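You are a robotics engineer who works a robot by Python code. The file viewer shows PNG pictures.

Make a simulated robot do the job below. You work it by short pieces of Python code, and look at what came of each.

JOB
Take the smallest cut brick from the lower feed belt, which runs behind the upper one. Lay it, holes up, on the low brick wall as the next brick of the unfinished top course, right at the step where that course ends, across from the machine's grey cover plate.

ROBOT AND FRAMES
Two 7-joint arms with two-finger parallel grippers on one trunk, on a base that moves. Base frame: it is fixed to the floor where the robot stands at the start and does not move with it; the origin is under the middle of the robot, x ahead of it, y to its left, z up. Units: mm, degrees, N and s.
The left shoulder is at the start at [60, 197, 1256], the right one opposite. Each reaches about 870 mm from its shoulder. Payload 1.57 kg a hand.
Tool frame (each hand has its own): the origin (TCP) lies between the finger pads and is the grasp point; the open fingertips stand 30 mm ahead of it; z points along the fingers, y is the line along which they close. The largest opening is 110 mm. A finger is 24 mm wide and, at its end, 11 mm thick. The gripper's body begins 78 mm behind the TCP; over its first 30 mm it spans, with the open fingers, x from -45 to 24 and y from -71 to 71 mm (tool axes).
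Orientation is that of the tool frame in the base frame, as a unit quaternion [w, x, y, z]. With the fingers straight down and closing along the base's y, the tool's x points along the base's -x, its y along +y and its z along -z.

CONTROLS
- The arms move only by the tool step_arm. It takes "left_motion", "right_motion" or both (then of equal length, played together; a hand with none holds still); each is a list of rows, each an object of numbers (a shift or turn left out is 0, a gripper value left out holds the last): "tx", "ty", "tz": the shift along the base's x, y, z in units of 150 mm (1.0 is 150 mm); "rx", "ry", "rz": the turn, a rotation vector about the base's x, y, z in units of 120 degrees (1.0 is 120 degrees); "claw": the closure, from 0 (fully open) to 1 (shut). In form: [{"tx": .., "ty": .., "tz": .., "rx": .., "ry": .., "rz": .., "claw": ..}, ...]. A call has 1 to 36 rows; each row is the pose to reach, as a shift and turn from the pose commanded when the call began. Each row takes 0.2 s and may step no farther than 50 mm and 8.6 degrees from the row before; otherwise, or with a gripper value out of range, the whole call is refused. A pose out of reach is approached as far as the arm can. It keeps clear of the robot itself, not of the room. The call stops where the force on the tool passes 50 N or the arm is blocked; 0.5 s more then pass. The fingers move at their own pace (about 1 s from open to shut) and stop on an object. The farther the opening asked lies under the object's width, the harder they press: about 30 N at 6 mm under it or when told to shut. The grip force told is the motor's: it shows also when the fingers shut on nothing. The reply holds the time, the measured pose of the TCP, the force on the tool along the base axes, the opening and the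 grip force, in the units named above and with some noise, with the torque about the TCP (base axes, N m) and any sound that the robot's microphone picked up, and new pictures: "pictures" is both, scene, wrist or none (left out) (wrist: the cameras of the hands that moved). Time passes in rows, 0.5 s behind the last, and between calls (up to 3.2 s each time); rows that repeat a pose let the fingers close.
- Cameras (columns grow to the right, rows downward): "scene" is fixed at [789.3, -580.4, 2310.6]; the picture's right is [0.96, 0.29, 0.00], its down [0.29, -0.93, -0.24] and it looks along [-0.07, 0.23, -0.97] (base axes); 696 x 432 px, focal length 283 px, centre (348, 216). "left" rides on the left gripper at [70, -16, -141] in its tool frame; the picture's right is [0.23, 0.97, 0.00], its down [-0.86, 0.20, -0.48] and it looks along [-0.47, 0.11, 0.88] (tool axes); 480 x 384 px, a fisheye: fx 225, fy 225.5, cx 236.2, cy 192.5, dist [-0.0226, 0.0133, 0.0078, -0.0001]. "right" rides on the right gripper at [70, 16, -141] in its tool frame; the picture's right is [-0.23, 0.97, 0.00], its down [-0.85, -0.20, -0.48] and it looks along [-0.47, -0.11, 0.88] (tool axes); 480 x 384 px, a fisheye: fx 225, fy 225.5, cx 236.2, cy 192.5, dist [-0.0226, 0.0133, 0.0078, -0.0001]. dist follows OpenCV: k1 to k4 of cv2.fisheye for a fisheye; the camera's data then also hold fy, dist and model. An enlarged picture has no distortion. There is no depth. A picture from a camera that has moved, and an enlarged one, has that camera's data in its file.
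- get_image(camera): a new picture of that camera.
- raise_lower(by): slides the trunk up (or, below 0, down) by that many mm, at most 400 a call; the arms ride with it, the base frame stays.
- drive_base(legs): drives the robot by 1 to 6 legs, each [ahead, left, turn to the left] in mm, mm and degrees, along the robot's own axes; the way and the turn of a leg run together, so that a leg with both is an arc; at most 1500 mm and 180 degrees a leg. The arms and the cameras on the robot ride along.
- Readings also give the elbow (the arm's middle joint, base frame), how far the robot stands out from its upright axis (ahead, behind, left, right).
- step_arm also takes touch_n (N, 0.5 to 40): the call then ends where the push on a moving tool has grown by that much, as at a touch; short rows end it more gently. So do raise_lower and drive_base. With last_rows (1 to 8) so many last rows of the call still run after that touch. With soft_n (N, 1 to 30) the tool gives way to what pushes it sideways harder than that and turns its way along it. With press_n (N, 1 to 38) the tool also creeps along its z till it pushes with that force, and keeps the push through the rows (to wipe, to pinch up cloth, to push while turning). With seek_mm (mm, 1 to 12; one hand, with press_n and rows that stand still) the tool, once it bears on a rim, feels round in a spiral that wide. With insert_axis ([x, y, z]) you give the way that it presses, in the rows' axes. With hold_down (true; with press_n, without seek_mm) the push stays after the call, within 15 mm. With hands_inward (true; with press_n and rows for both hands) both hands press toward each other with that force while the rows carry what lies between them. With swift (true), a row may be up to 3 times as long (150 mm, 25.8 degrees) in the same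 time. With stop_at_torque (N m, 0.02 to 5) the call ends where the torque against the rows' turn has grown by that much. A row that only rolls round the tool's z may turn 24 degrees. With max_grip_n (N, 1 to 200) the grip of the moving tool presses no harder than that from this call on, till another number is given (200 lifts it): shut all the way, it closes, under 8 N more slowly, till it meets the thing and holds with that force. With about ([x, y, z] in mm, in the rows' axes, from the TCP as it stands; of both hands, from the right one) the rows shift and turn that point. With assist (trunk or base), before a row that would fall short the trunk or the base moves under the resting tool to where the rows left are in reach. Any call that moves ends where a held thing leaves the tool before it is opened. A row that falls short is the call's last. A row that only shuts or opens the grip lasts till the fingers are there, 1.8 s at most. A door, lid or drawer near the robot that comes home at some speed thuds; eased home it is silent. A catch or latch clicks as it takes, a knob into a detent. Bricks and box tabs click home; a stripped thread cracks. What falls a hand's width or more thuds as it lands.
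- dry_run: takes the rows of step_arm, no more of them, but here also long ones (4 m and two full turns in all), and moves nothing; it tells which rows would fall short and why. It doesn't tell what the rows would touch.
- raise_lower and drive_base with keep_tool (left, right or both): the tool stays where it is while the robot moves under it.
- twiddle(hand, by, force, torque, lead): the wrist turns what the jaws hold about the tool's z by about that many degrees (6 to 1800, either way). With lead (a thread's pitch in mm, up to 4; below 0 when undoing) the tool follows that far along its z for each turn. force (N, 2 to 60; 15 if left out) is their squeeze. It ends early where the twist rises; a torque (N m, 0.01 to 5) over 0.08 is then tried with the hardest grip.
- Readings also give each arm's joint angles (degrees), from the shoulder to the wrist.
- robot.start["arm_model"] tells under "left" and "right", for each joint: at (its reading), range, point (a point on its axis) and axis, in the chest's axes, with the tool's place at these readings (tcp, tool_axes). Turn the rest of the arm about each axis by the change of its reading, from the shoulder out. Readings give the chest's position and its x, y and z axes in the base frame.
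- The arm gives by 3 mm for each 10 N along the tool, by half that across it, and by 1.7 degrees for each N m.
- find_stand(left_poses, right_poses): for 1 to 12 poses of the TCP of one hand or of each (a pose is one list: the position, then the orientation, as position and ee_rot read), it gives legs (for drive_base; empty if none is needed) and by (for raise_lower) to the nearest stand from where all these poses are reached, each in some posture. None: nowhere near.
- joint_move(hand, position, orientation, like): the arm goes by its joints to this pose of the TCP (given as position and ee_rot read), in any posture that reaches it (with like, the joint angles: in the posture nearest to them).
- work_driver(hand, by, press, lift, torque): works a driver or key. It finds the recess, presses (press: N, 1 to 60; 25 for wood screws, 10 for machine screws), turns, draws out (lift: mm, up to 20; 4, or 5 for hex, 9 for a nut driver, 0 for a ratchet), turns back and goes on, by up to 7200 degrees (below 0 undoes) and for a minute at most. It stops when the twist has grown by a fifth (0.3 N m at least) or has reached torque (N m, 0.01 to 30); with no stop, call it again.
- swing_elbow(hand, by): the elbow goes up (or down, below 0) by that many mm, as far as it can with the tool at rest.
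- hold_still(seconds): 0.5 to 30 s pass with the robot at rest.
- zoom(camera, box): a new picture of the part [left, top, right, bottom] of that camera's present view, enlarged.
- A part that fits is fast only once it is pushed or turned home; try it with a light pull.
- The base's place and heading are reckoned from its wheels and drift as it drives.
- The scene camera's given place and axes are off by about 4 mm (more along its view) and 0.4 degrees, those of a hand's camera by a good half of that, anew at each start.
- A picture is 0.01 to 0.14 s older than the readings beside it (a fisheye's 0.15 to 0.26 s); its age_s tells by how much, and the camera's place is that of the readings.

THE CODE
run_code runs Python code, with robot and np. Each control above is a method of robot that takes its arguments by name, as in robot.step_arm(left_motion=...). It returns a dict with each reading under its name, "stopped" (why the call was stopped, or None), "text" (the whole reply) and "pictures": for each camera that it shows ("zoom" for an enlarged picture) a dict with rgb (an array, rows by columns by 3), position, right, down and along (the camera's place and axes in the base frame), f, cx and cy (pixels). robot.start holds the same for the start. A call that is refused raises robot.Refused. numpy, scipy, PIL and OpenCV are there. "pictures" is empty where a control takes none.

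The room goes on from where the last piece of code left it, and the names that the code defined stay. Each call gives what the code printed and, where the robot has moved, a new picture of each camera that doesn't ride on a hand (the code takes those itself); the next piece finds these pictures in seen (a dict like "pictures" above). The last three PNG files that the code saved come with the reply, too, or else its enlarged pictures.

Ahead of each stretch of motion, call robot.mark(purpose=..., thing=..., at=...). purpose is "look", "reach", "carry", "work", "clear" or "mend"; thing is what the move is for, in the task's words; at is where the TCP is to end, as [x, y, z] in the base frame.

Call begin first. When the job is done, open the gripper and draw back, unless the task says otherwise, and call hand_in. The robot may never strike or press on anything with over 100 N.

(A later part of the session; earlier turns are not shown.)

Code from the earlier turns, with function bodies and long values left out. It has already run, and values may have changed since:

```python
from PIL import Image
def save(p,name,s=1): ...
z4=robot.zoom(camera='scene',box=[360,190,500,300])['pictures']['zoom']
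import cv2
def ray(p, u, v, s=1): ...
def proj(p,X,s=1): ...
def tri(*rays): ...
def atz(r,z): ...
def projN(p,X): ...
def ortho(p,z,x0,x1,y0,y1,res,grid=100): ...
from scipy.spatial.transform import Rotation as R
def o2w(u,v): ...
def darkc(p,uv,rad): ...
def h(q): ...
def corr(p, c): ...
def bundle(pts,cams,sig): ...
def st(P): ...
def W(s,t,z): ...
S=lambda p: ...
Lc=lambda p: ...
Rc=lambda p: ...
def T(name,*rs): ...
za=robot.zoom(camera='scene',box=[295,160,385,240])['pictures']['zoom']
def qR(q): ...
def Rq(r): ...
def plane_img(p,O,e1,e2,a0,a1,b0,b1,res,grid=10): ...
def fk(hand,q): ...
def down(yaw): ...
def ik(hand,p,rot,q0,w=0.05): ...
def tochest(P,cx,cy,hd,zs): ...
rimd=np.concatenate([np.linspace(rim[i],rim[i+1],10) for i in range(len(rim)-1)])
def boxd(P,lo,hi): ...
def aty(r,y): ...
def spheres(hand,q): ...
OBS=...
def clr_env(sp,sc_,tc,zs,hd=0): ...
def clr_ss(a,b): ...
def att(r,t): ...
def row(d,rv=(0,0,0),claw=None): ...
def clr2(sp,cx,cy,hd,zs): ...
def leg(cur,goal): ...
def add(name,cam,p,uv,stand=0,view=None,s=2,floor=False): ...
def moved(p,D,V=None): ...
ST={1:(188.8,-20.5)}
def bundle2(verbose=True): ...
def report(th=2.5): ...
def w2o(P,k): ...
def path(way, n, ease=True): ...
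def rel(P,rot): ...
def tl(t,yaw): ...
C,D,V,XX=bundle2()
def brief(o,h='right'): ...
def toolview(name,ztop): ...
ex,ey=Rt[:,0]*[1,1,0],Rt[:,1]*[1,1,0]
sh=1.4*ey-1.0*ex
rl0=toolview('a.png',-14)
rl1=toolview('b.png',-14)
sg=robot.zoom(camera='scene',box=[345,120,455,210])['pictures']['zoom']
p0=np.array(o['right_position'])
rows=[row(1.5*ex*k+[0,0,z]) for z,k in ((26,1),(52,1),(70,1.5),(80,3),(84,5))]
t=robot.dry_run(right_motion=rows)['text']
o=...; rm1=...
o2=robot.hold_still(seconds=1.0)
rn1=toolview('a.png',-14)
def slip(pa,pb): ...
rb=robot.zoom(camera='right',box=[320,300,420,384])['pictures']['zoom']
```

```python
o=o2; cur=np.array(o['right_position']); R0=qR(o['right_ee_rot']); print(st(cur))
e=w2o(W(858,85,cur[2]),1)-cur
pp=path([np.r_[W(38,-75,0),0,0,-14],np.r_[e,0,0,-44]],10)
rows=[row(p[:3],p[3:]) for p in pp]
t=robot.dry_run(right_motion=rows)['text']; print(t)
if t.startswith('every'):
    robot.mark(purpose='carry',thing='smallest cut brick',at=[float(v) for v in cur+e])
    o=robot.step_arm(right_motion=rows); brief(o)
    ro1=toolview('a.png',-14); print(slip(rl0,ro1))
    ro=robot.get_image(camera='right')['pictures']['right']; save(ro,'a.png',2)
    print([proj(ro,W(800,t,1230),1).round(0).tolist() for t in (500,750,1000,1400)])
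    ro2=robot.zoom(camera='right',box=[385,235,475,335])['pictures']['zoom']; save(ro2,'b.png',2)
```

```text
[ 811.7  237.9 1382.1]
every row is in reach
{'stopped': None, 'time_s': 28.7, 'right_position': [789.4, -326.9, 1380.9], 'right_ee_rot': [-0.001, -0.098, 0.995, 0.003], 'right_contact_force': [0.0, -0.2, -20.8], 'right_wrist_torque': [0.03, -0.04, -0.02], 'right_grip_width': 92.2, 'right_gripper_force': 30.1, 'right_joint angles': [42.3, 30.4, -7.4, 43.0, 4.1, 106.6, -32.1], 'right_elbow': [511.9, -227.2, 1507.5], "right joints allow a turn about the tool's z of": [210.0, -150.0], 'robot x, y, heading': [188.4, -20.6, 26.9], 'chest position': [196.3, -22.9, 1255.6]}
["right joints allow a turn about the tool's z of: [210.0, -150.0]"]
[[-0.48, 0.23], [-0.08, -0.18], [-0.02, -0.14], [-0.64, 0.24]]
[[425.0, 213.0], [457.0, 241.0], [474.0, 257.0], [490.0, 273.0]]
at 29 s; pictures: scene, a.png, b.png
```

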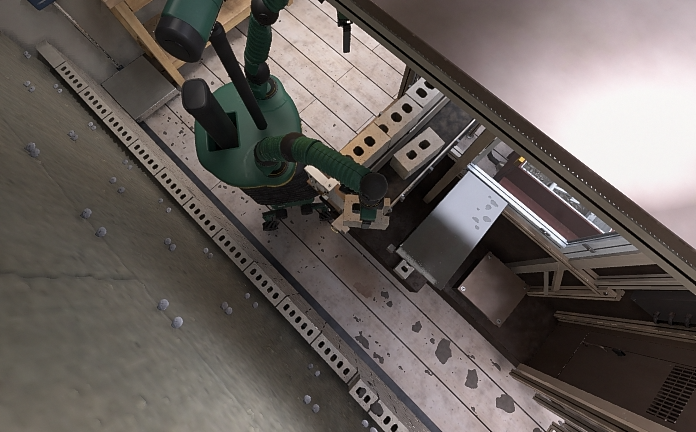

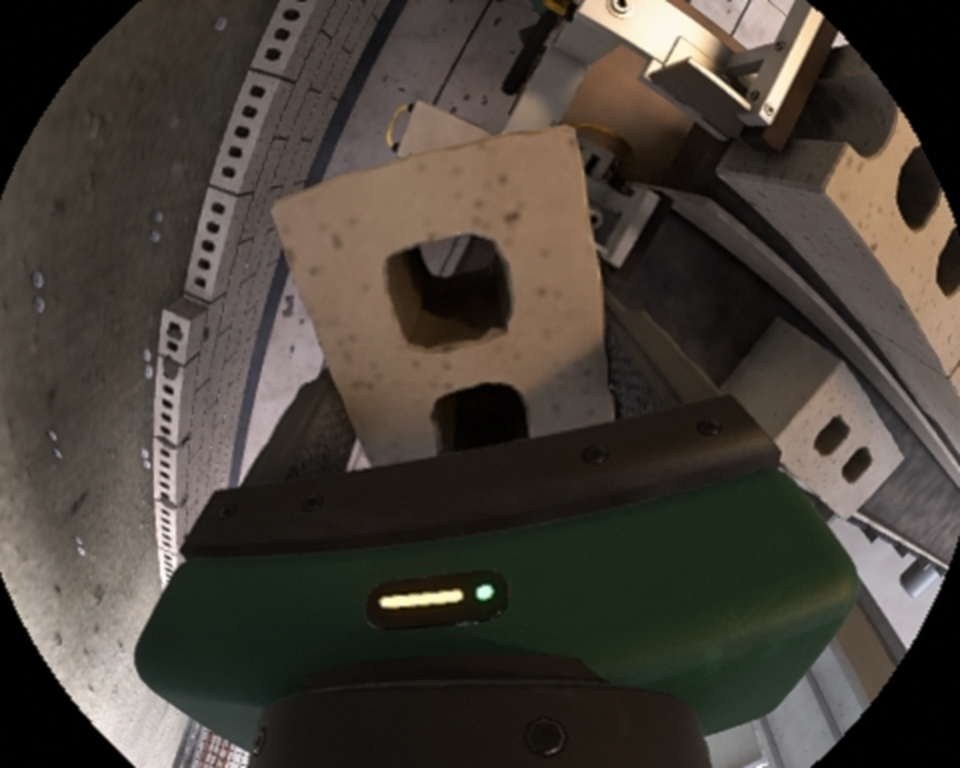

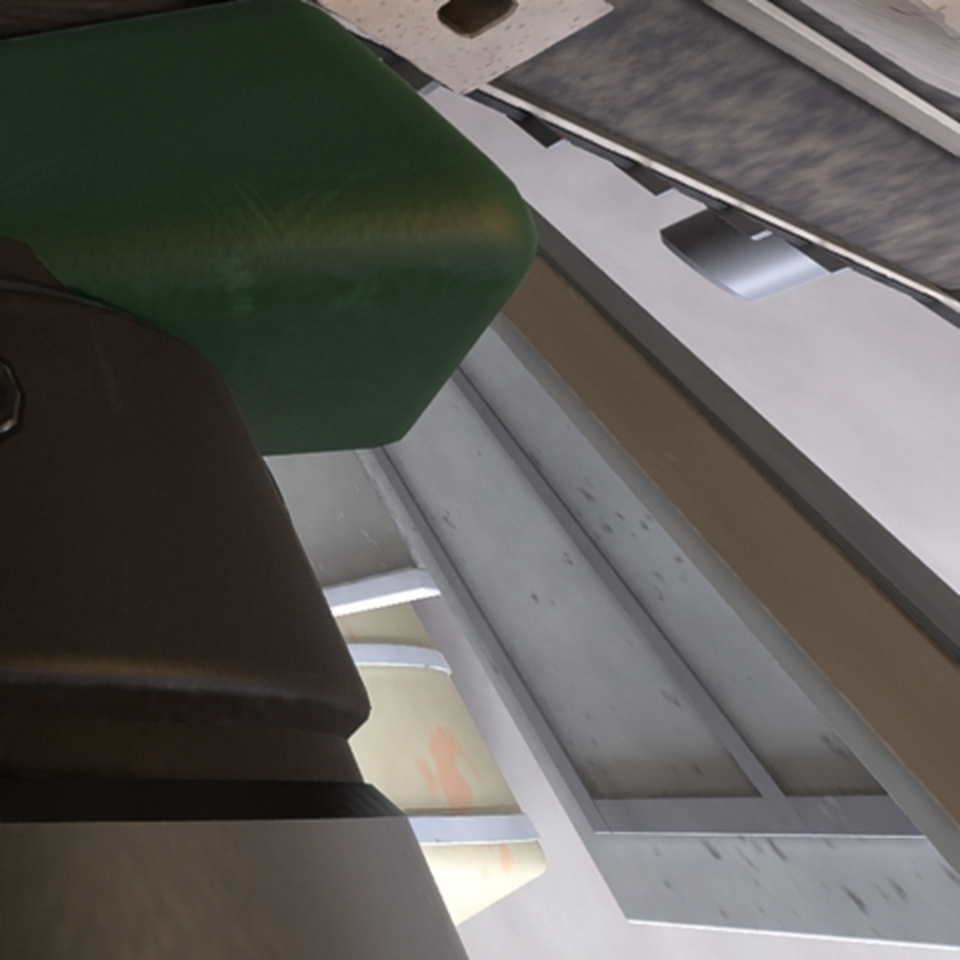

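```python
ro3=robot.zoom(camera='right',box=[462,195,480,290])['pictures']['zoom']; save(ro3,'a.png',2)
ro4=robot.zoom(camera='right',box=[70,85,135,200])['pictures']['zoom']; save(ro4,'b.png',2)
cur=np.array(o['right_position']); R0=qR(o['right_ee_rot']); print(st(cur))
yawW=-27.4-D[1][2]
e=w2o(W(615,-345,1160),1)-cur; rz=np.degrees((down(yawW)*R0.inv()).as_rotvec())[2]; print(e,rz)
pp=path([np.r_[W(-5,-210,0),0,0,rz*0.6],np.r_[W(-70,-350,-150),0,0,rz*0.95],np.r_[e,0,0,rz]],19)
rowsR=[row(p[:3],p[3:]) for p in pp]
rowsL=[row(p[:3]) for p in path([np.r_[0,0,-45,0,0,0]],19)]
print(st(cur+pp[:,:3])); print(np.linalg.norm(np.diff(pp[:,:3],axis=0),axis=1))
print(robot.dry_run(right_motion=rowsR,left_motion=rowsL)['text'])
```

```text
[ 851.3   73.1 1380.9]
[-410.4 -267.1 -220.9] -39.14944728041375
[[ 851.    62.6 1380.8]
 [ 850.3   46.3 1380.1]
 [ 849.    24.6 1378.2]
 [ 846.6   -1.9 1374.4]
 [ 842.6  -32.6 1367.9]
 [ 836.6  -66.3 1358.1]
 [ 828.1 -101.7 1344.7]
 [ 816.6 -137.4 1327.9]
 [ 802.1 -172.3 1308.3]
 [ 784.4 -205.2 1286.9]
 [ 764.  -235.3 1264.8]
 [ 741.4 -262.1 1243.2]
 [ 717.6 -285.2 1223.2]
 [ 693.6 -304.7 1205.5]
 [ 670.7 -320.5 1190.7]
 [ 649.9 -333.  1178.9]
 [ 632.3 -342.3 1170. ]
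 [ 618.7 -348.9 1163.8]
 [ 609.8 -352.9 1160. ]]
[16.3 21.8 27.  31.6 35.6 38.8 41.1 42.6 43.1 42.6 41.1 38.8 35.6 31.6
 27.  21.8 16.3 10.5]
every row is in reach
at 29 s; pictures: scene, a.png, b.png
```

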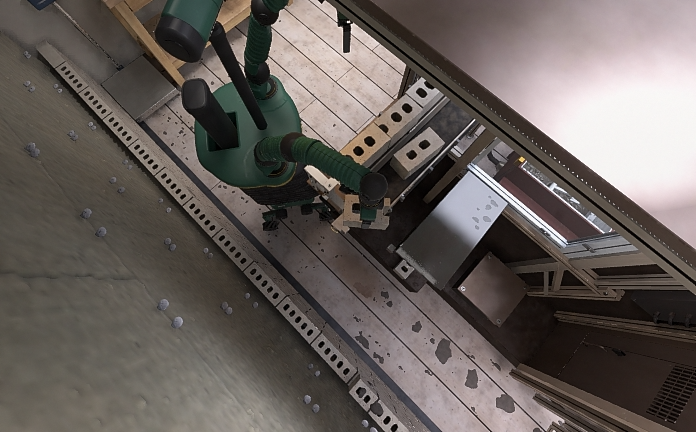

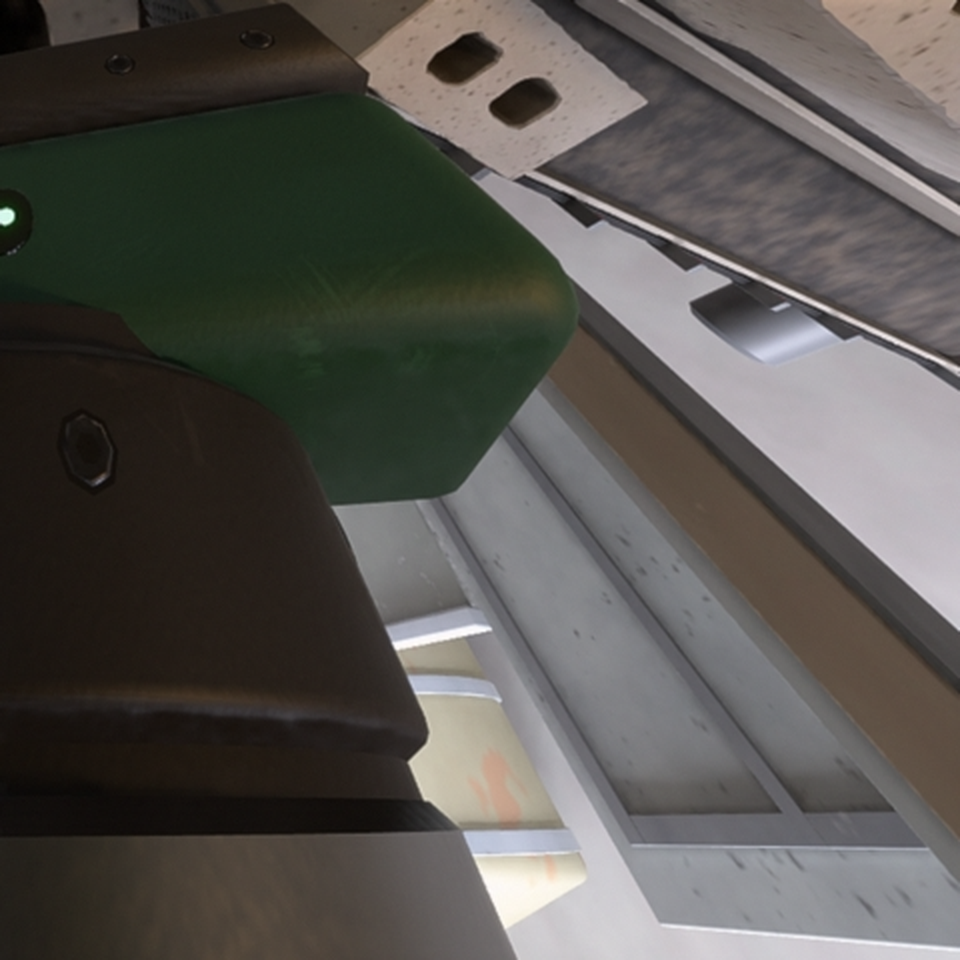

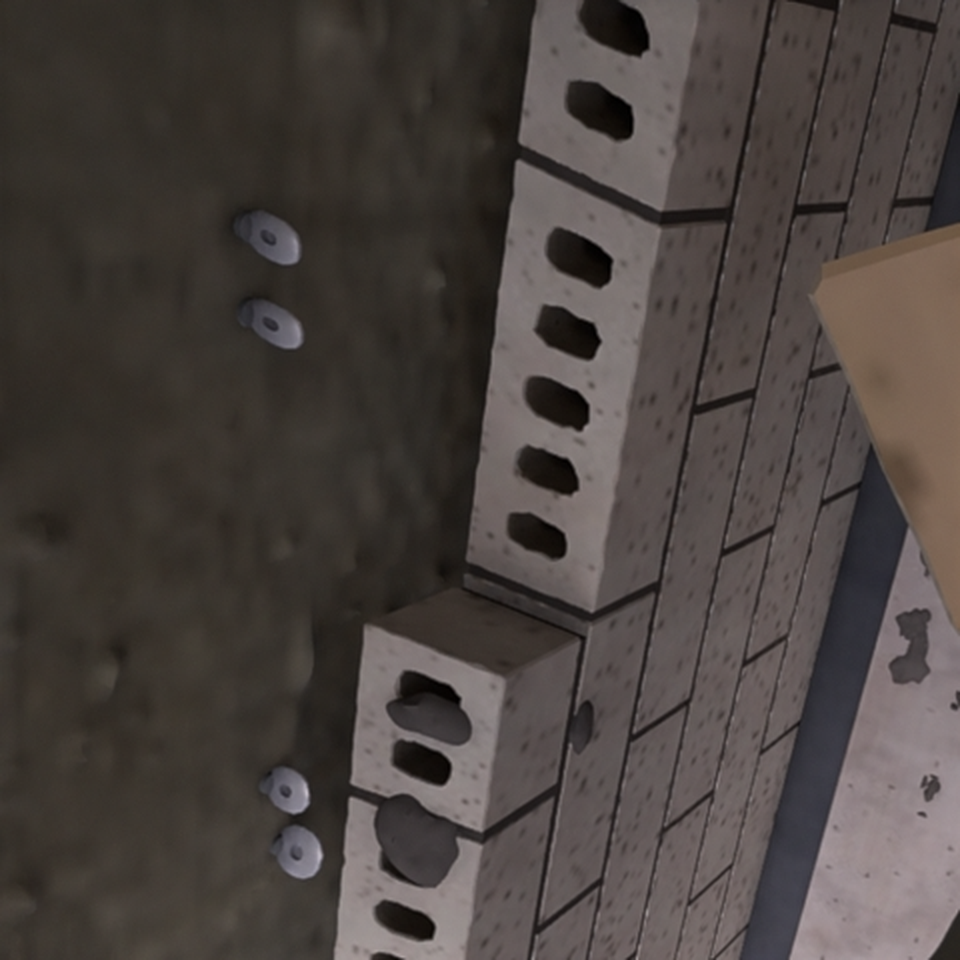

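```python
robot.mark(purpose='carry',thing='smallest cut brick',at=[float(v) for v in cur+e])
o=robot.step_arm(right_motion=rowsR,left_motion=rowsL); brief(o); print(o['left_position'],o['left_joint angles'])
rp1=toolview('a.png',-14); print(slip(rl0,rp1))
rp=robot.get_image(camera='right')['pictures']['right']; save(rp,'a.png',2)
b0=o['robot x, y, heading']; g=w2o(W(125,-158,0),1); L2=leg(b0,[g[0],g[1],yawW]); print(L2)
def arc(b0,L,f):
    th=np.radians(L[2]*f); d=np.array(L[:2])*f
    if abs(th)>1e-5: d=np.array([[np.sin(th),-(1-np.cos(th))],[1-np.cos(th),np.sin(th)]])@d/th
    return np.r_[b0[:2],0]+R.from_euler('z',b0[2],degrees=True).apply(np.r_[d,0]),b0[2]+L[2]*f
wh=np.array([[283,233,0],[283,-233,0],[-283,-233,0],[-283,233,0]])
for f in np.linspace(0,1,11):
    c,hd=arc(b0,L2,f); Rz=R.from_euler('z',hd,degrees=True)
    print(round(f,1),st(c)[:2],'chest',round(boxd(st(Rz.apply(np.c_[rimd,0*rimd[:,0]])+c)[:,:2],[521,55],[2000,2000]).min()),'wheel t',st(Rz.apply(wh)+c)[:,1].min().round(),'FR',st(Rz.apply(wh[1])+c)[:2],'L',st(Rz.apply([437,119,0])+c)[:2])
```

```text
{'stopped': None, 'time_s': 33.7, 'right_position': [374.4, -594.5, 1160.7], 'right_ee_rot': [0.001, 0.241, 0.97, 0.001], 'right_contact_force': [0.2, 0.6, -21.3], 'right_wrist_torque': [-0.05, -0.03, -0.03], 'right_grip_width': 92.2, 'right_gripper_force': 30.1, 'right_joint angles': [89.1, 21.7, -27.7, 101.5, 11.8, 59.6, -66.4], 'right_elbow': [385.9, -302.6, 1533.5], "right joints allow a turn about the tool's z of": [280.0, -120.0], 'robot x, y, heading': [188.4, -20.6, 26.9], 'chest position': [193.1, -24.8, 1255.1]}
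["left joints allow a turn about the tool's z of: [180.0, -160.0]", "right joints allow a turn about the tool's z of: [280.0, -120.0]"]
[522.6, 280.7, 1422.4] [-10.9, 9.6, -0.4, 66.4, 0.2, 104.0, 10.5]
[[-0.49, 0.28], [-0.01, 0.05], [0.02, -0.15], [-0.6, 0.23]]
[-159.37753757926495, -187.2357783514617, -54.799459711338315]
0.0 [176.7  68.4] chest 75 wheel t -297.0 FR [531.1 162.3] L [335.1 492.7]
0.1 [181.5  44.3] chest 92 wheel t -322.0 FR [543.2 103.9] L [379.7 451.6]
0.2 [183.9  19.8] chest 114 wheel t -344.0 FR [549.7  44.6] L [420.1 406.3]
0.3 [184.   -4.7] chest 127 wheel t -362.0 FR [550.4 -15. ] L [456.  357.4]
0.4 [181.8 -29.2] chest 140 wheel t -378.0 FR [545.5 -74.4] L [487.1 305.3]
0.5 [177.2 -53.4] chest 156 wheel t -389.0 FR [ 535.  -133.1] L [513.  250.5]
0.6 [170.3 -77. ] chest 170 wheel t -397.0 FR [ 518.8 -190.5] L [533.6 193.4]
0.7 [161.2 -99.8] chest 188 wheel t -402.0 FR [ 497.3 -246.1] L [548.7 134.6]
0.8 [ 149.9 -121.7] chest 202 wheel t -402.0 FR [ 470.5 -299.4] L [558.1  74.7]
0.9 [ 136.7 -142.3] chest 221 wheel t -399.0 FR [ 438.8 -349.9] L [561.7  14.2]
1.0 [ 121.5 -161.7] chest 237 wheel t -397.0 FR [ 402.4 -397.1] L [559.5 -46.5]
at 34 s; pictures: scene, a.png
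```

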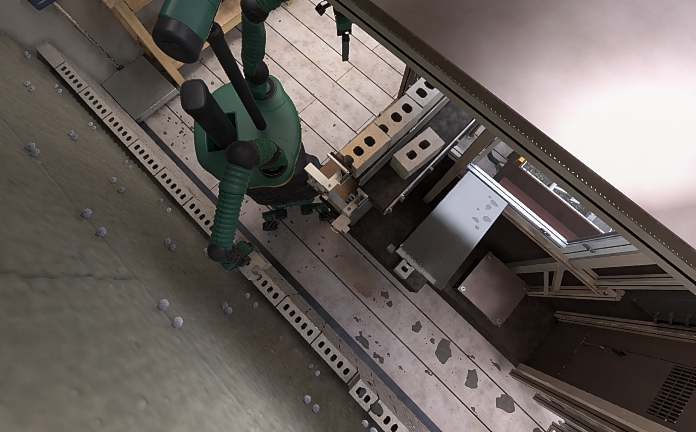

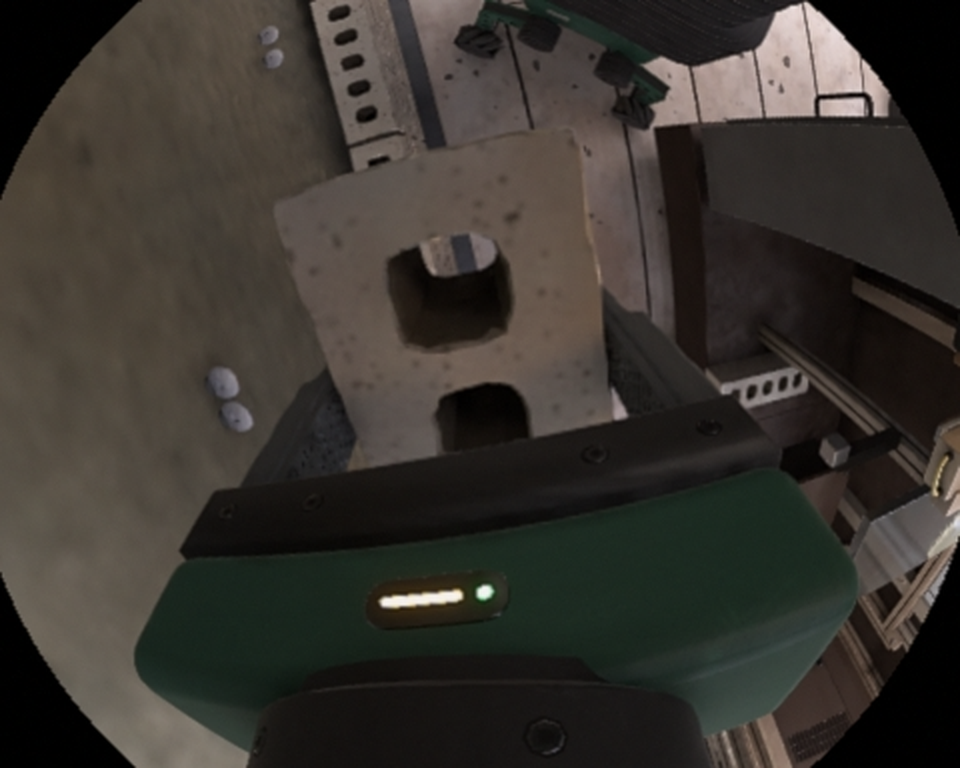

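```python
rp2=robot.zoom(camera='right',box=[385,190,480,310])['pictures']['zoom']
Image.fromarray((255*(rp2['rgb']/255.)**0.7).astype(np.uint8)).resize((960,960),Image.LANCZOS).save('a.png')
rp3=robot.zoom(camera='right',box=[310,20,470,230])['pictures']['zoom']
Image.fromarray((255*(rp3['rgb']/255.)**0.7).astype(np.uint8)).resize((960,960),Image.LANCZOS).save('b.png')
RW=lambda p,k=1:moved(Rc(p),D[k])
T('cube',ray(RW(rp),836,449,2),ray(S(z4),394,455,2))
T('cover corner',ray(RW(rp),856,555,2),ray(S(z4),425,485,2))
T('sensor',ray(RW(rp),950,458,2),ray(S(za),610,713,2))
```

```text
cube [ 968.6 -329.4  878.6] st [1011.5  153.3  878.6] [0.7, 0.7]
cover corner [ 971.8 -389.9 1048.6] st [1042.2  101.  1048.6] [18.8, 18.8]
sensor [ 673.1 -362.2 1154.7] st [ 764.3  -11.8 1154.7] [0.5, 0.5]
at 34 s; pictures: a.png, b.png
```

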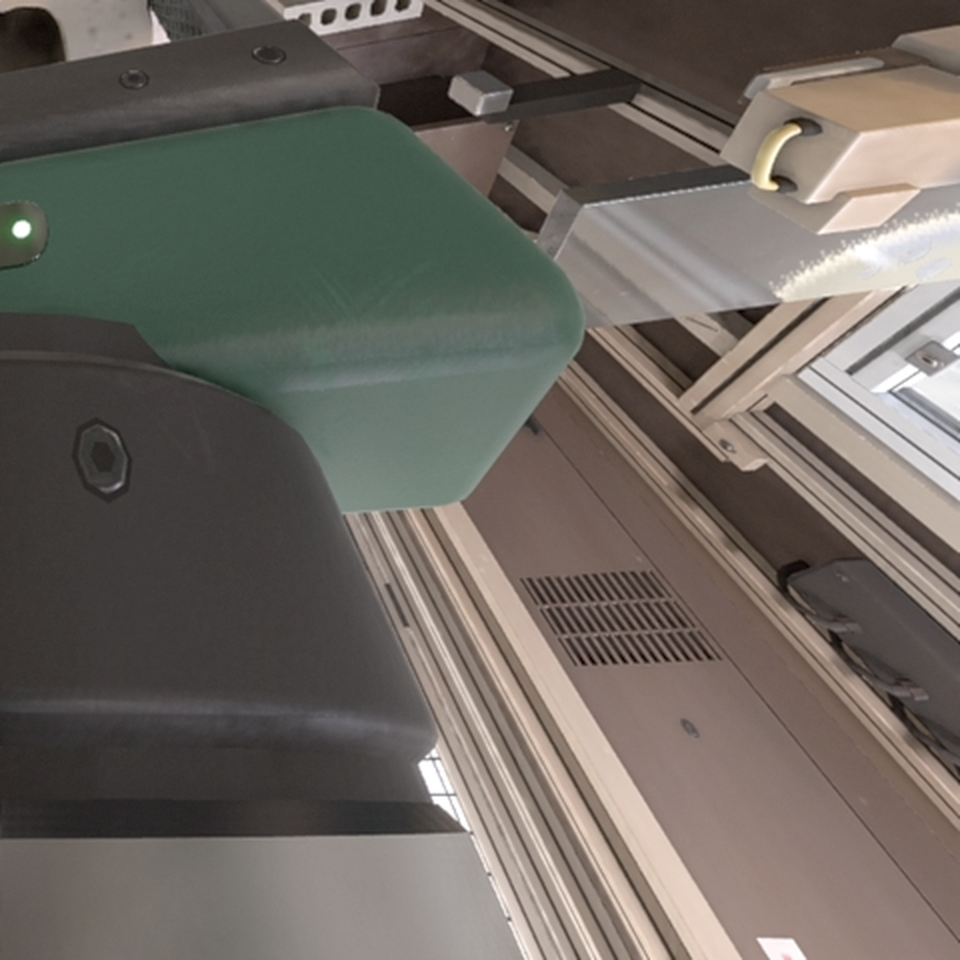

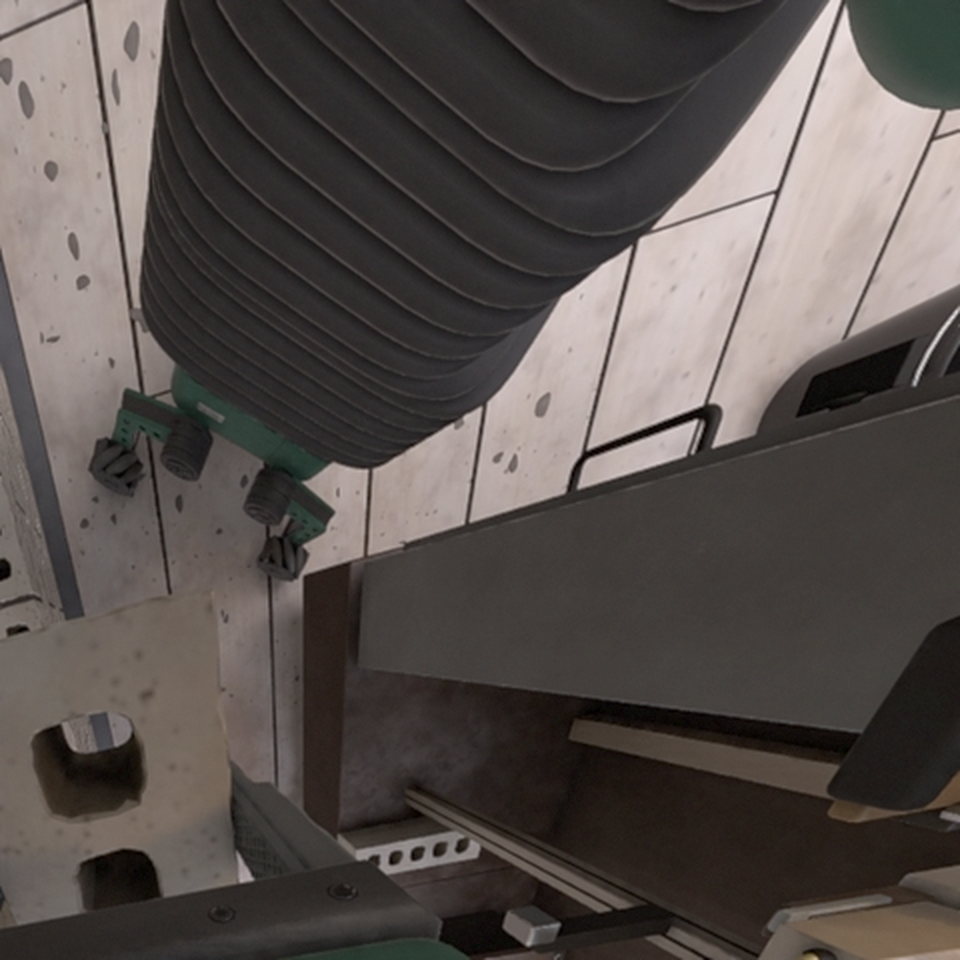

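```python
print('black plate',[st(att(ray(RW(rp3),*q,2),40)) for q in [(830,790),(925,640),(905,808)]])
print('sensor',[st(att(ray(RW(rp2),*q,2),-12)) for q in [(752,95),(722,155),(843,137)]])
robot.mark(purpose='carry',thing='smallest cut brick',at=[float(v) for v in o['right_position']])
o=robot.drive_base(legs=[L2],keep_tool='right'); print(o['text'])
rq1=toolview('a.png',-14); print(slip(rl0,rq1))
rq=robot.get_image(camera='right')['pictures']['right']; save(rq,'a.png',2)
lq=robot.get_image(camera='left')['pictures']['left']; save(lq,'b.png',2)
sq=robot.zoom(camera='scene',box=[130,90,370,310])['pictures']['zoom']; save(sq,'c.png',2)
```

```text
black plate [array([ 705.5,   40. , 1096.7]), array([ 630.3,   40. , 1095.4]), array([ 706.4,   40. , 1120.5])]
sensor [array([ 759.2,  -12. , 1136.1]), array([ 796.7,  -12. , 1139.7]), array([ 760.1,  -12. , 1163. ])]
time_s: 42.3
left_position: [476.0, -290.4, 1421.8]
left_ee_rot: [-0.001, 0.234, 0.972, 0.001]
left_contact_force: [-0.3, -0.6, -0.2]
left_wrist_torque: [-0.01, 0.01, 0.02]
left_grip_width: 110.1
left_gripper_force: 0.1
left_joint angles: [-11.3, 9.2, -0.1, 66.5, 0.0, 104.1, 11.2]
left_elbow: [241.3, -107.3, 1560.1]
right_position: [378.1, -592.0, 1159.2]
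right_ee_rot: [-0.001, 0.235, 0.972, 0.004]
right_contact_force: [0.9, 0.2, -21.3]
right_wrist_torque: [-0.02, -0.02, 0.01]
right_grip_width: 92.2
right_gripper_force: 30.1
right_joint angles: [12.2, 20.3, 16.4, 101.7, -6.3, 58.9, 6.6]
right_elbow: [112.8, -484.1, 1537.0]
trunk travel left (down, up): [-751.0, 239.0]
robot x, y, heading: [29.3, -202.8, -27.3]
stands out: [531.0, 319.0, 303.0, 290.0]
chest position: [36.0, -206.9, 1256.1]
chest axes: [[0.8899, -0.4561, -0.0044], [0.4561, 0.8899, 0.0013], [0.0033, -0.0032, 1.0]]
[[-0.51, 0.35], [-0.1, -0.25], [0.03, -0.14], [-0.56, 0.33]]
at 42 s; pictures: scene, a.png, b.png, c.png
```

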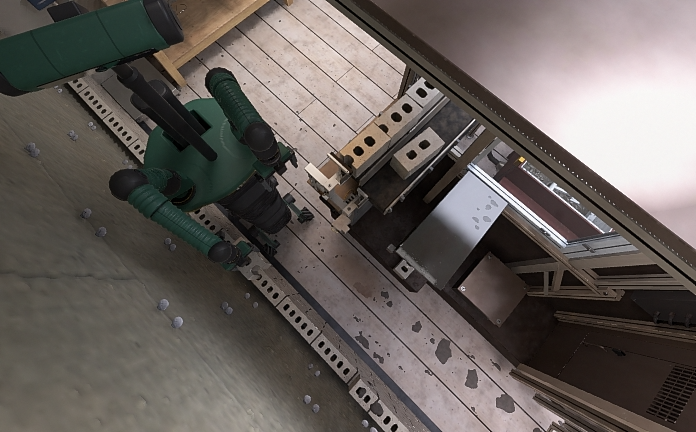

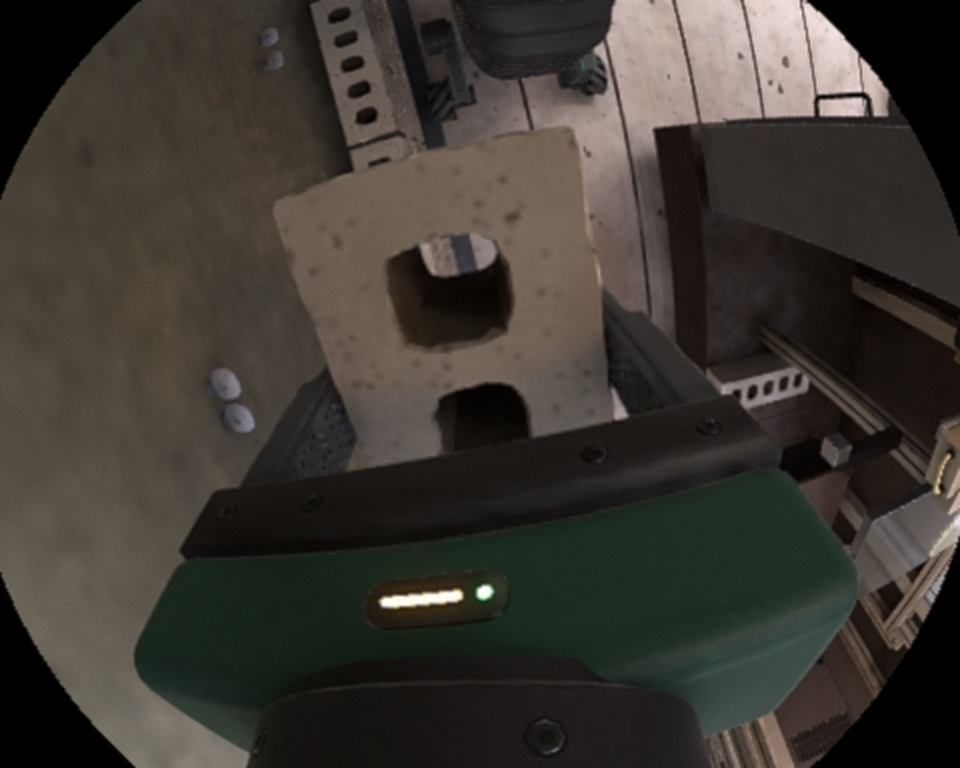

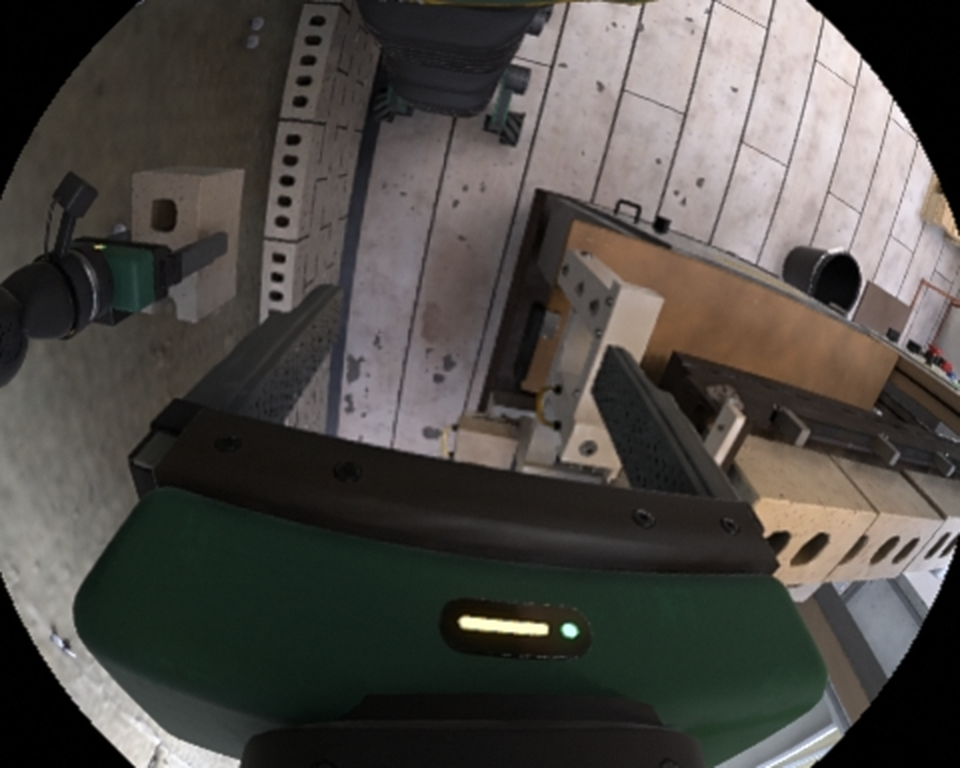

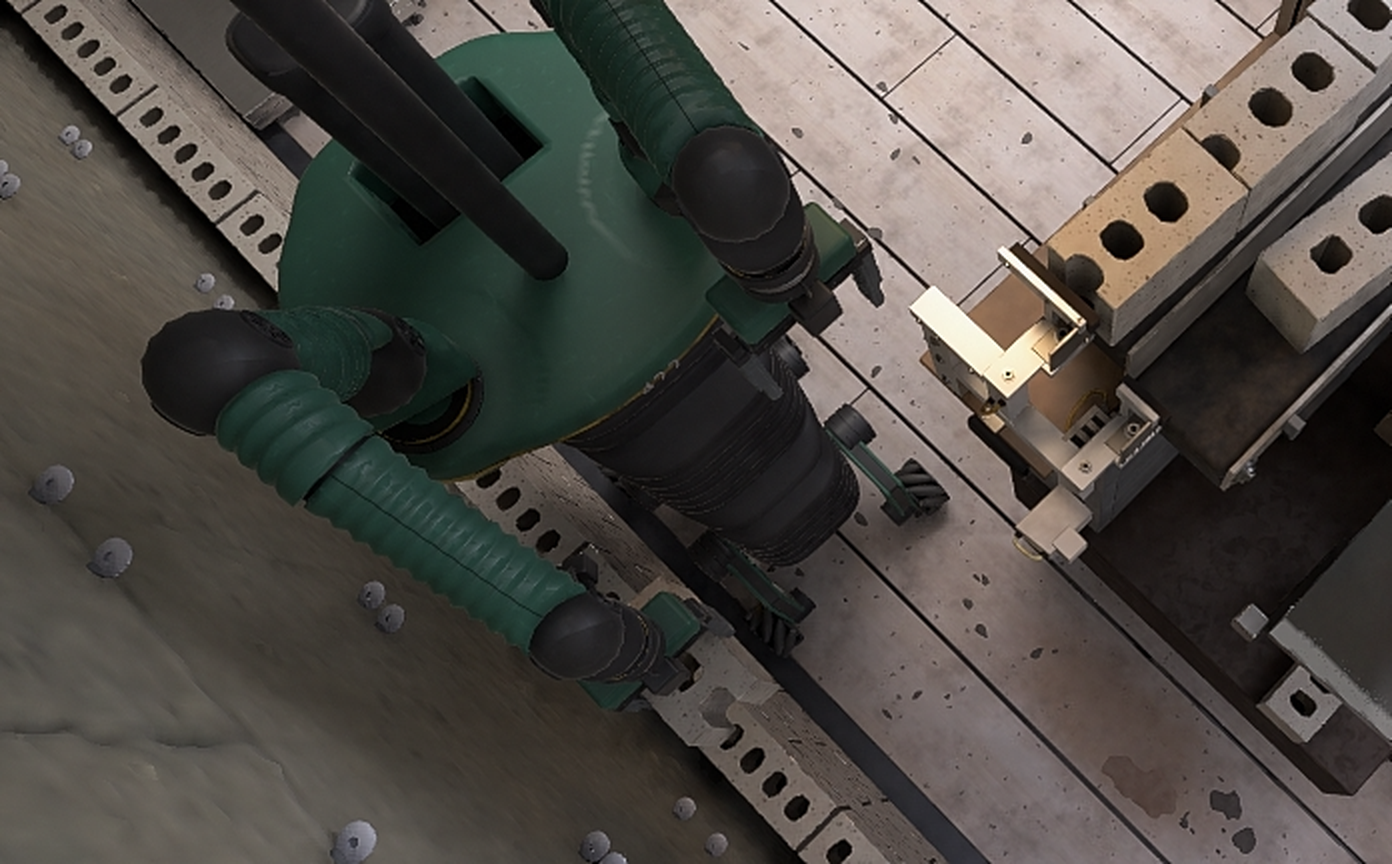

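```python
lq1=robot.zoom(camera='left',box=[50,70,140,175])['pictures']['zoom']; save(lq1,'a.png',2)
lq2=robot.zoom(camera='left',box=[125,20,345,245])['pictures']['zoom']; save(lq2,'b.png',2)
sq2=robot.zoom(camera='scene',box=[0,0,240,150])['pictures']['zoom']; save(sq2,'c.png',2)
for n in ['p0','p1','p2','p3','p4','p19','p20','p21','plate']: print(n,proj(moved(Lc(lq2),D[1]),XX[n],2))
```

```text
p0 [572.9 292.4]
p1 [525.  333.5]
p2 [470.  444.1]
p3 [454.5 472. ]
p4 [464.  533.6]
p19 [643.7 871.3]
p20 [777.7 631.9]
p21 [702.8 612.3]
plate [635.4 501.4]
at 42 s; pictures: a.png, b.png, c.png
```

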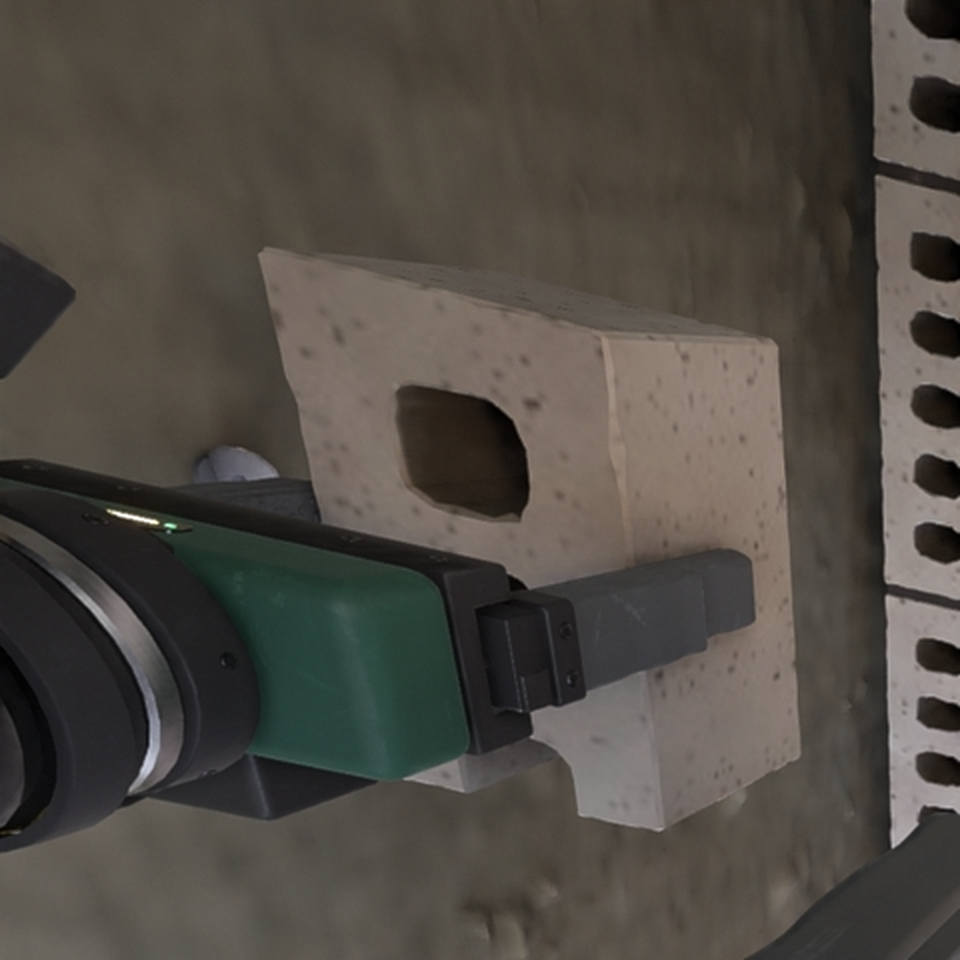

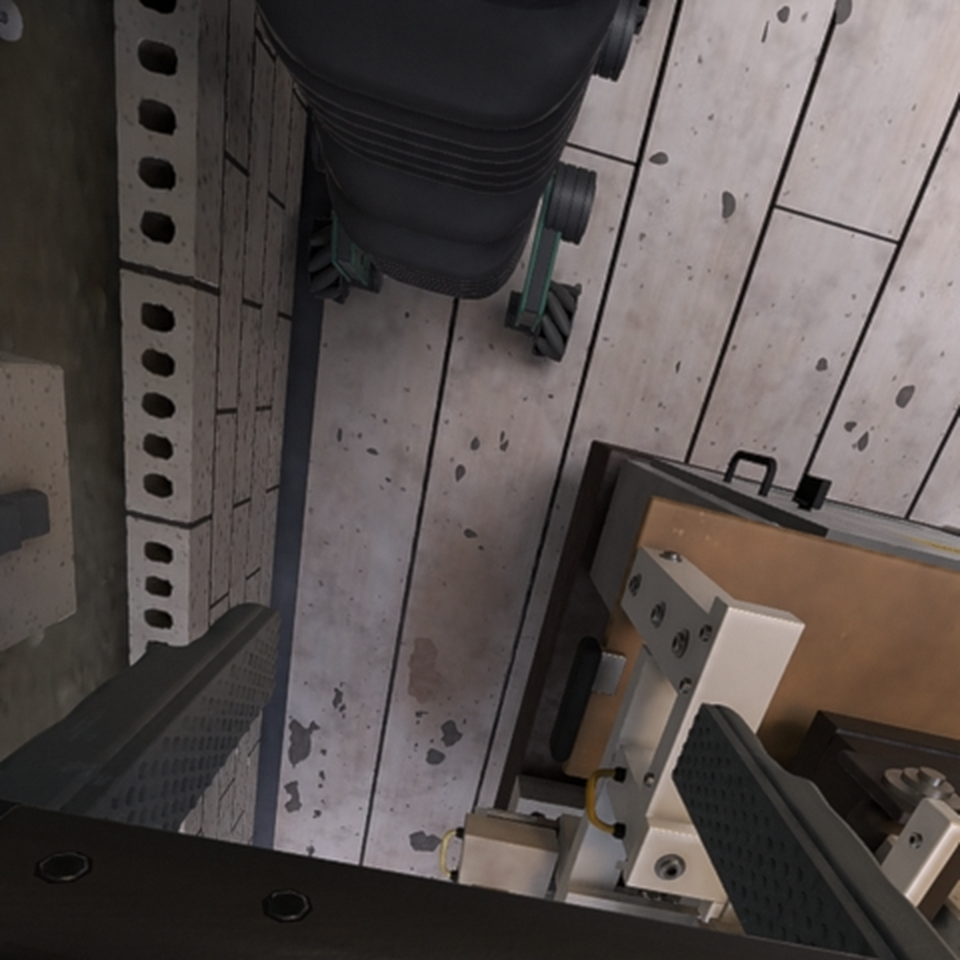

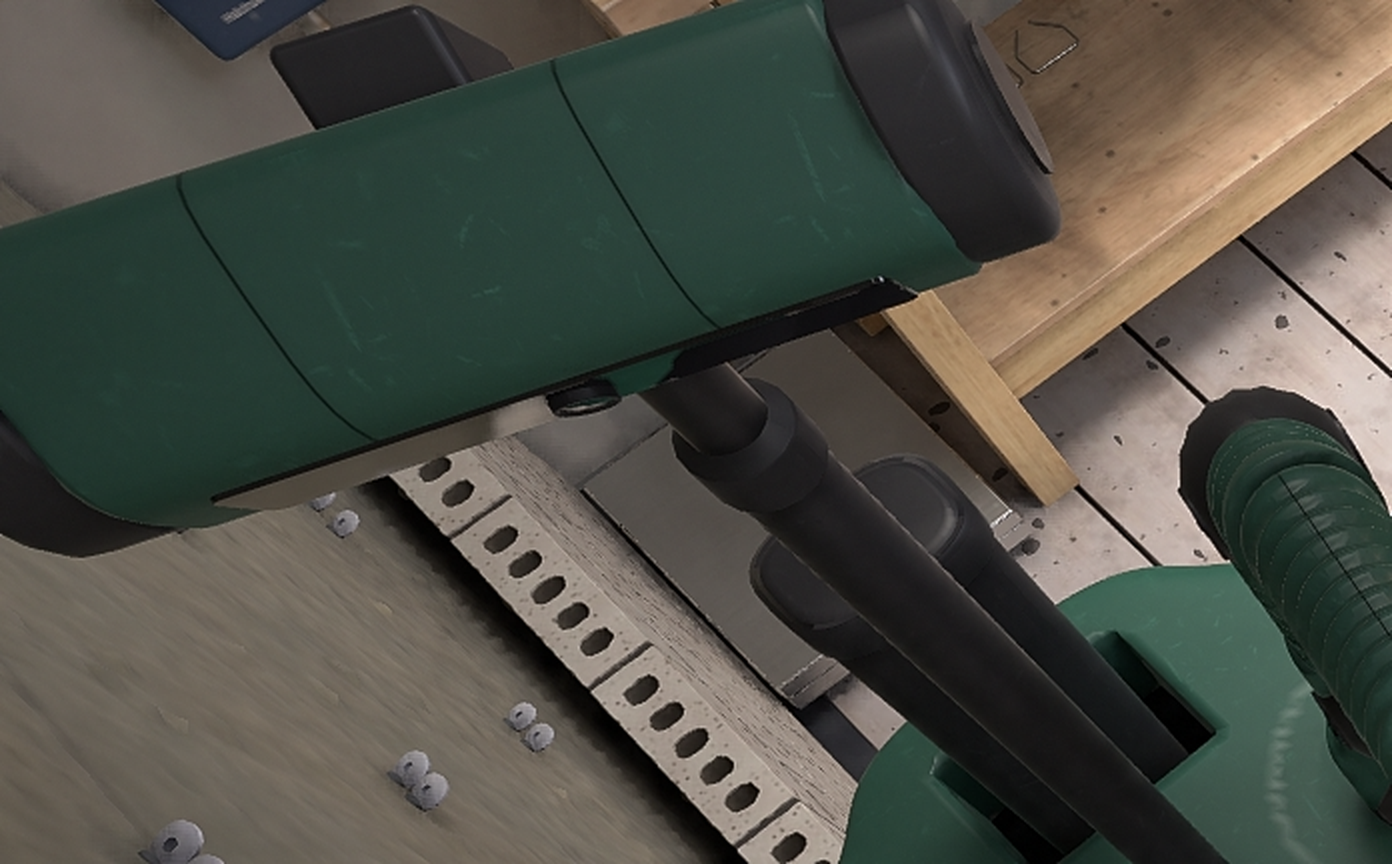

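```python
ST[2]=tuple(o['robot x, y, heading'][:2])
for n,uv in [('p2',(475,444)),('p3',(460,472)),('p4',(470,533)),('p19',(669,866)),('p20',(803,625)),('p21',(727,606)),('plate',(651,498)),('stopscrew0',(0,0)),('p22',(686,685))]:
    if n in ('stopscrew0','p22'): continue
    add(n,'l',lq2,uv,2,'lq')
add('p8','l',lq2,(373,451),2,'lq')
C,D,V,XX=bundle2(); report(2)
def o2w_(P,k):
    d=D[k]; c=np.array([d[3],d[4],0]); return R.from_euler('z',d[2],degrees=True).apply(np.array(P)-c)+c+[d[0],d[1],0]
b0=o['robot x, y, heading']; print('base',st(o2w_([b0[0],b0[1],0],2)),b0[2]+D[2][2]+27.4,'chest',st(o2w_(o['chest position'],2)))
for n in ['p9','p10','p11','p12','p13','p14','p15','p16','plate']: print(n,st(XX[n]))
# held brick in tool frame
tp=np.array(o['right_position']); Rt=qR(o['right_ee_rot']).as_matrix()
def intool(r_,y):
    oo,d=r_; oo=Rt.T@(oo-tp); d=Rt.T@d; return oo+d*(y-oo[1])/d[1]
print('brick',[intool(ray(Lc(lq1),*q,2),46) for q in [(606,335),(778,341),(801,756),(663,828)]])
print('finger',[intool(ray(Lc(lq1),*q,2),56) for q in [(750,560),(755,622)]])
print('head',[st(att(ray(S(sq2),*q,2),-170)) for q in [(750,450),(583,400),(400,170)]],st(atz(ray(S(sq2),1055,200,2),1800)))
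qL=np.array(o['left_joint angles'])
for P,yaw in [((560,20,-120),-25),((560,0,-170),-25),((520,0,-170),-25),((480,0,-170),-25),((520,0,-100),-25),((450,0,-200),-25)]:
    q,e=ik('left',np.array(P,float),down(yaw),qL); sp=spheres('left',q)
    OBS[1]=([745,-30,1125],[830,100,1180]); OBS[0]=([520,36,1085],[830,700,1355])
    print(P,q,round(e,1),fk('left',q)[2][3],np.min([clr_env(sp,s_,-165,856) for s_ in range(130,760,30)],0), clr_env(sp,125,-165,1256))
```

```text
rms 0.58 max 3.0
{'s': [-0.06, 0.76, -0.07, 4.47, 0.07, -2.44], 'l': [-0.04, 0.06, 0.13, 2.74, -0.57, 1.2], 'r': [-0.04, 0.27, 0.04, 0.52, 1.15, -1.15]}
{1: [3.27, 2.9, 0.52, 188.8, -20.5], 2: [4.6, -1.06, -0.43, 29.3, -202.8], 0: [0.0, 0.0, 0.0, 0.0, 0.0]}
{'lq': [0.01, -0.01, -0.0, 0.0, 0.11, -0.18], 'ra': [0.03, -0.02, -0.08, 0.24, 1.88, 0.44], 'rc': [-0.0, 0.06, 0.09, -0.58, -1.17, -0.23], 'rd': [-0.0, 0.03, 0.01, 0.68, 0.23, -0.76]}
  off Uc3 s None [ 0.8 -2.1]
base [ 123.9 -165.4    0. ] -0.3275038031597006 chest [ 131.7 -166.  1256.1]
p9 [1379.2 -438.9  597.5]
p10 [1383.  -528.8  595.1]
p11 [1363.9 -528.5  492.4]
p12 [1070.  -439.3  491.1]
p13 [1069.4 -530.3  492.1]
p14 [1319.2 -484.4  495.6]
p15 [1111.2 -484.1  495.8]
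p16 [1475.3 -485.6  594.2]
plate [ 524.8   61.3 1093.7]
brick [array([75.8, 46. , -9.2]), array([76.6, 46. , 82.3]), array([-77.8,  46. ,  82.5]), array([-77.1,  46. ,  -9.2])]
finger [array([ 9.5, 56. , 37.5]), array([-12.1,  56. ,  37.9])]
head [array([ -52.6, -170. , 1463.3]), array([ 643.9, -170. , 2065.4]), array([ 455.3, -170. , 1988.1])] [ 342.  -15. 1800.]
(560, 20, -120) [-16.1  42.    5.7  70.8  -4.1  67.5  -3.1] 0.0 [281.4 129.5 208.8] [ 14.3   0.5  87.2  88.1 362.2 315.7 273.4] [ 94.3  50.1 257.2 368.  362.2 653.5 890.5]
(560, 0, -170) [-18.1  46.9   5.7  71.6  -4.7  61.8  -0.7] 0.0 [295.  116.4 187.9] [ 34.1  23.2  87.2  95.2 342.2 268.3 240.8] [ 85.   67.8 272.8 372.8 342.2 599.6 855.5]
(520, 0, -170) [-18.8  40.1   6.5  84.1  -5.   56.1   1.6] 0.0 [271.3 120.9 216.2] [ 21.2  -5.3  87.2  97.9 342.2 268.3 259.8] [100.4  89.7 272.8 405.7 342.2 599.6 886.2]
(480, 0, -170) [-19.8  34.2   7.1  94.9  -5.1  51.4   3.9] 0.1 [247.6 124.7 238.5] [ 10.8 -27.9  87.2 103.5 342.2 268.3 282.9] [108.8 118.7 272.8 439.8 342.2 599.6 917.6]
(520, 0, -100) [-18.8  34.8   6.5  79.4  -4.1  66.1   0.9] 0.0 [251.6 127.4 236.2] [  9.7 -26.3  87.2  99.9 342.2 315.5 282.6] [123.6  92.  279.1 415.4 342.2 665.2 923.8]
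(450, 0, -200) [-21.1  33.4   7.3 103.1  -5.8  44.    6.3] 0.1 [243.  121.7 241.2] [ 12.2 -29.2  87.2 107.7 342.2 251.2 298.4] [107.6 142.9 270.9 463.7 342.2 571.8 927.6]
at 42 s; pictures: none, as the robot has not moved
```

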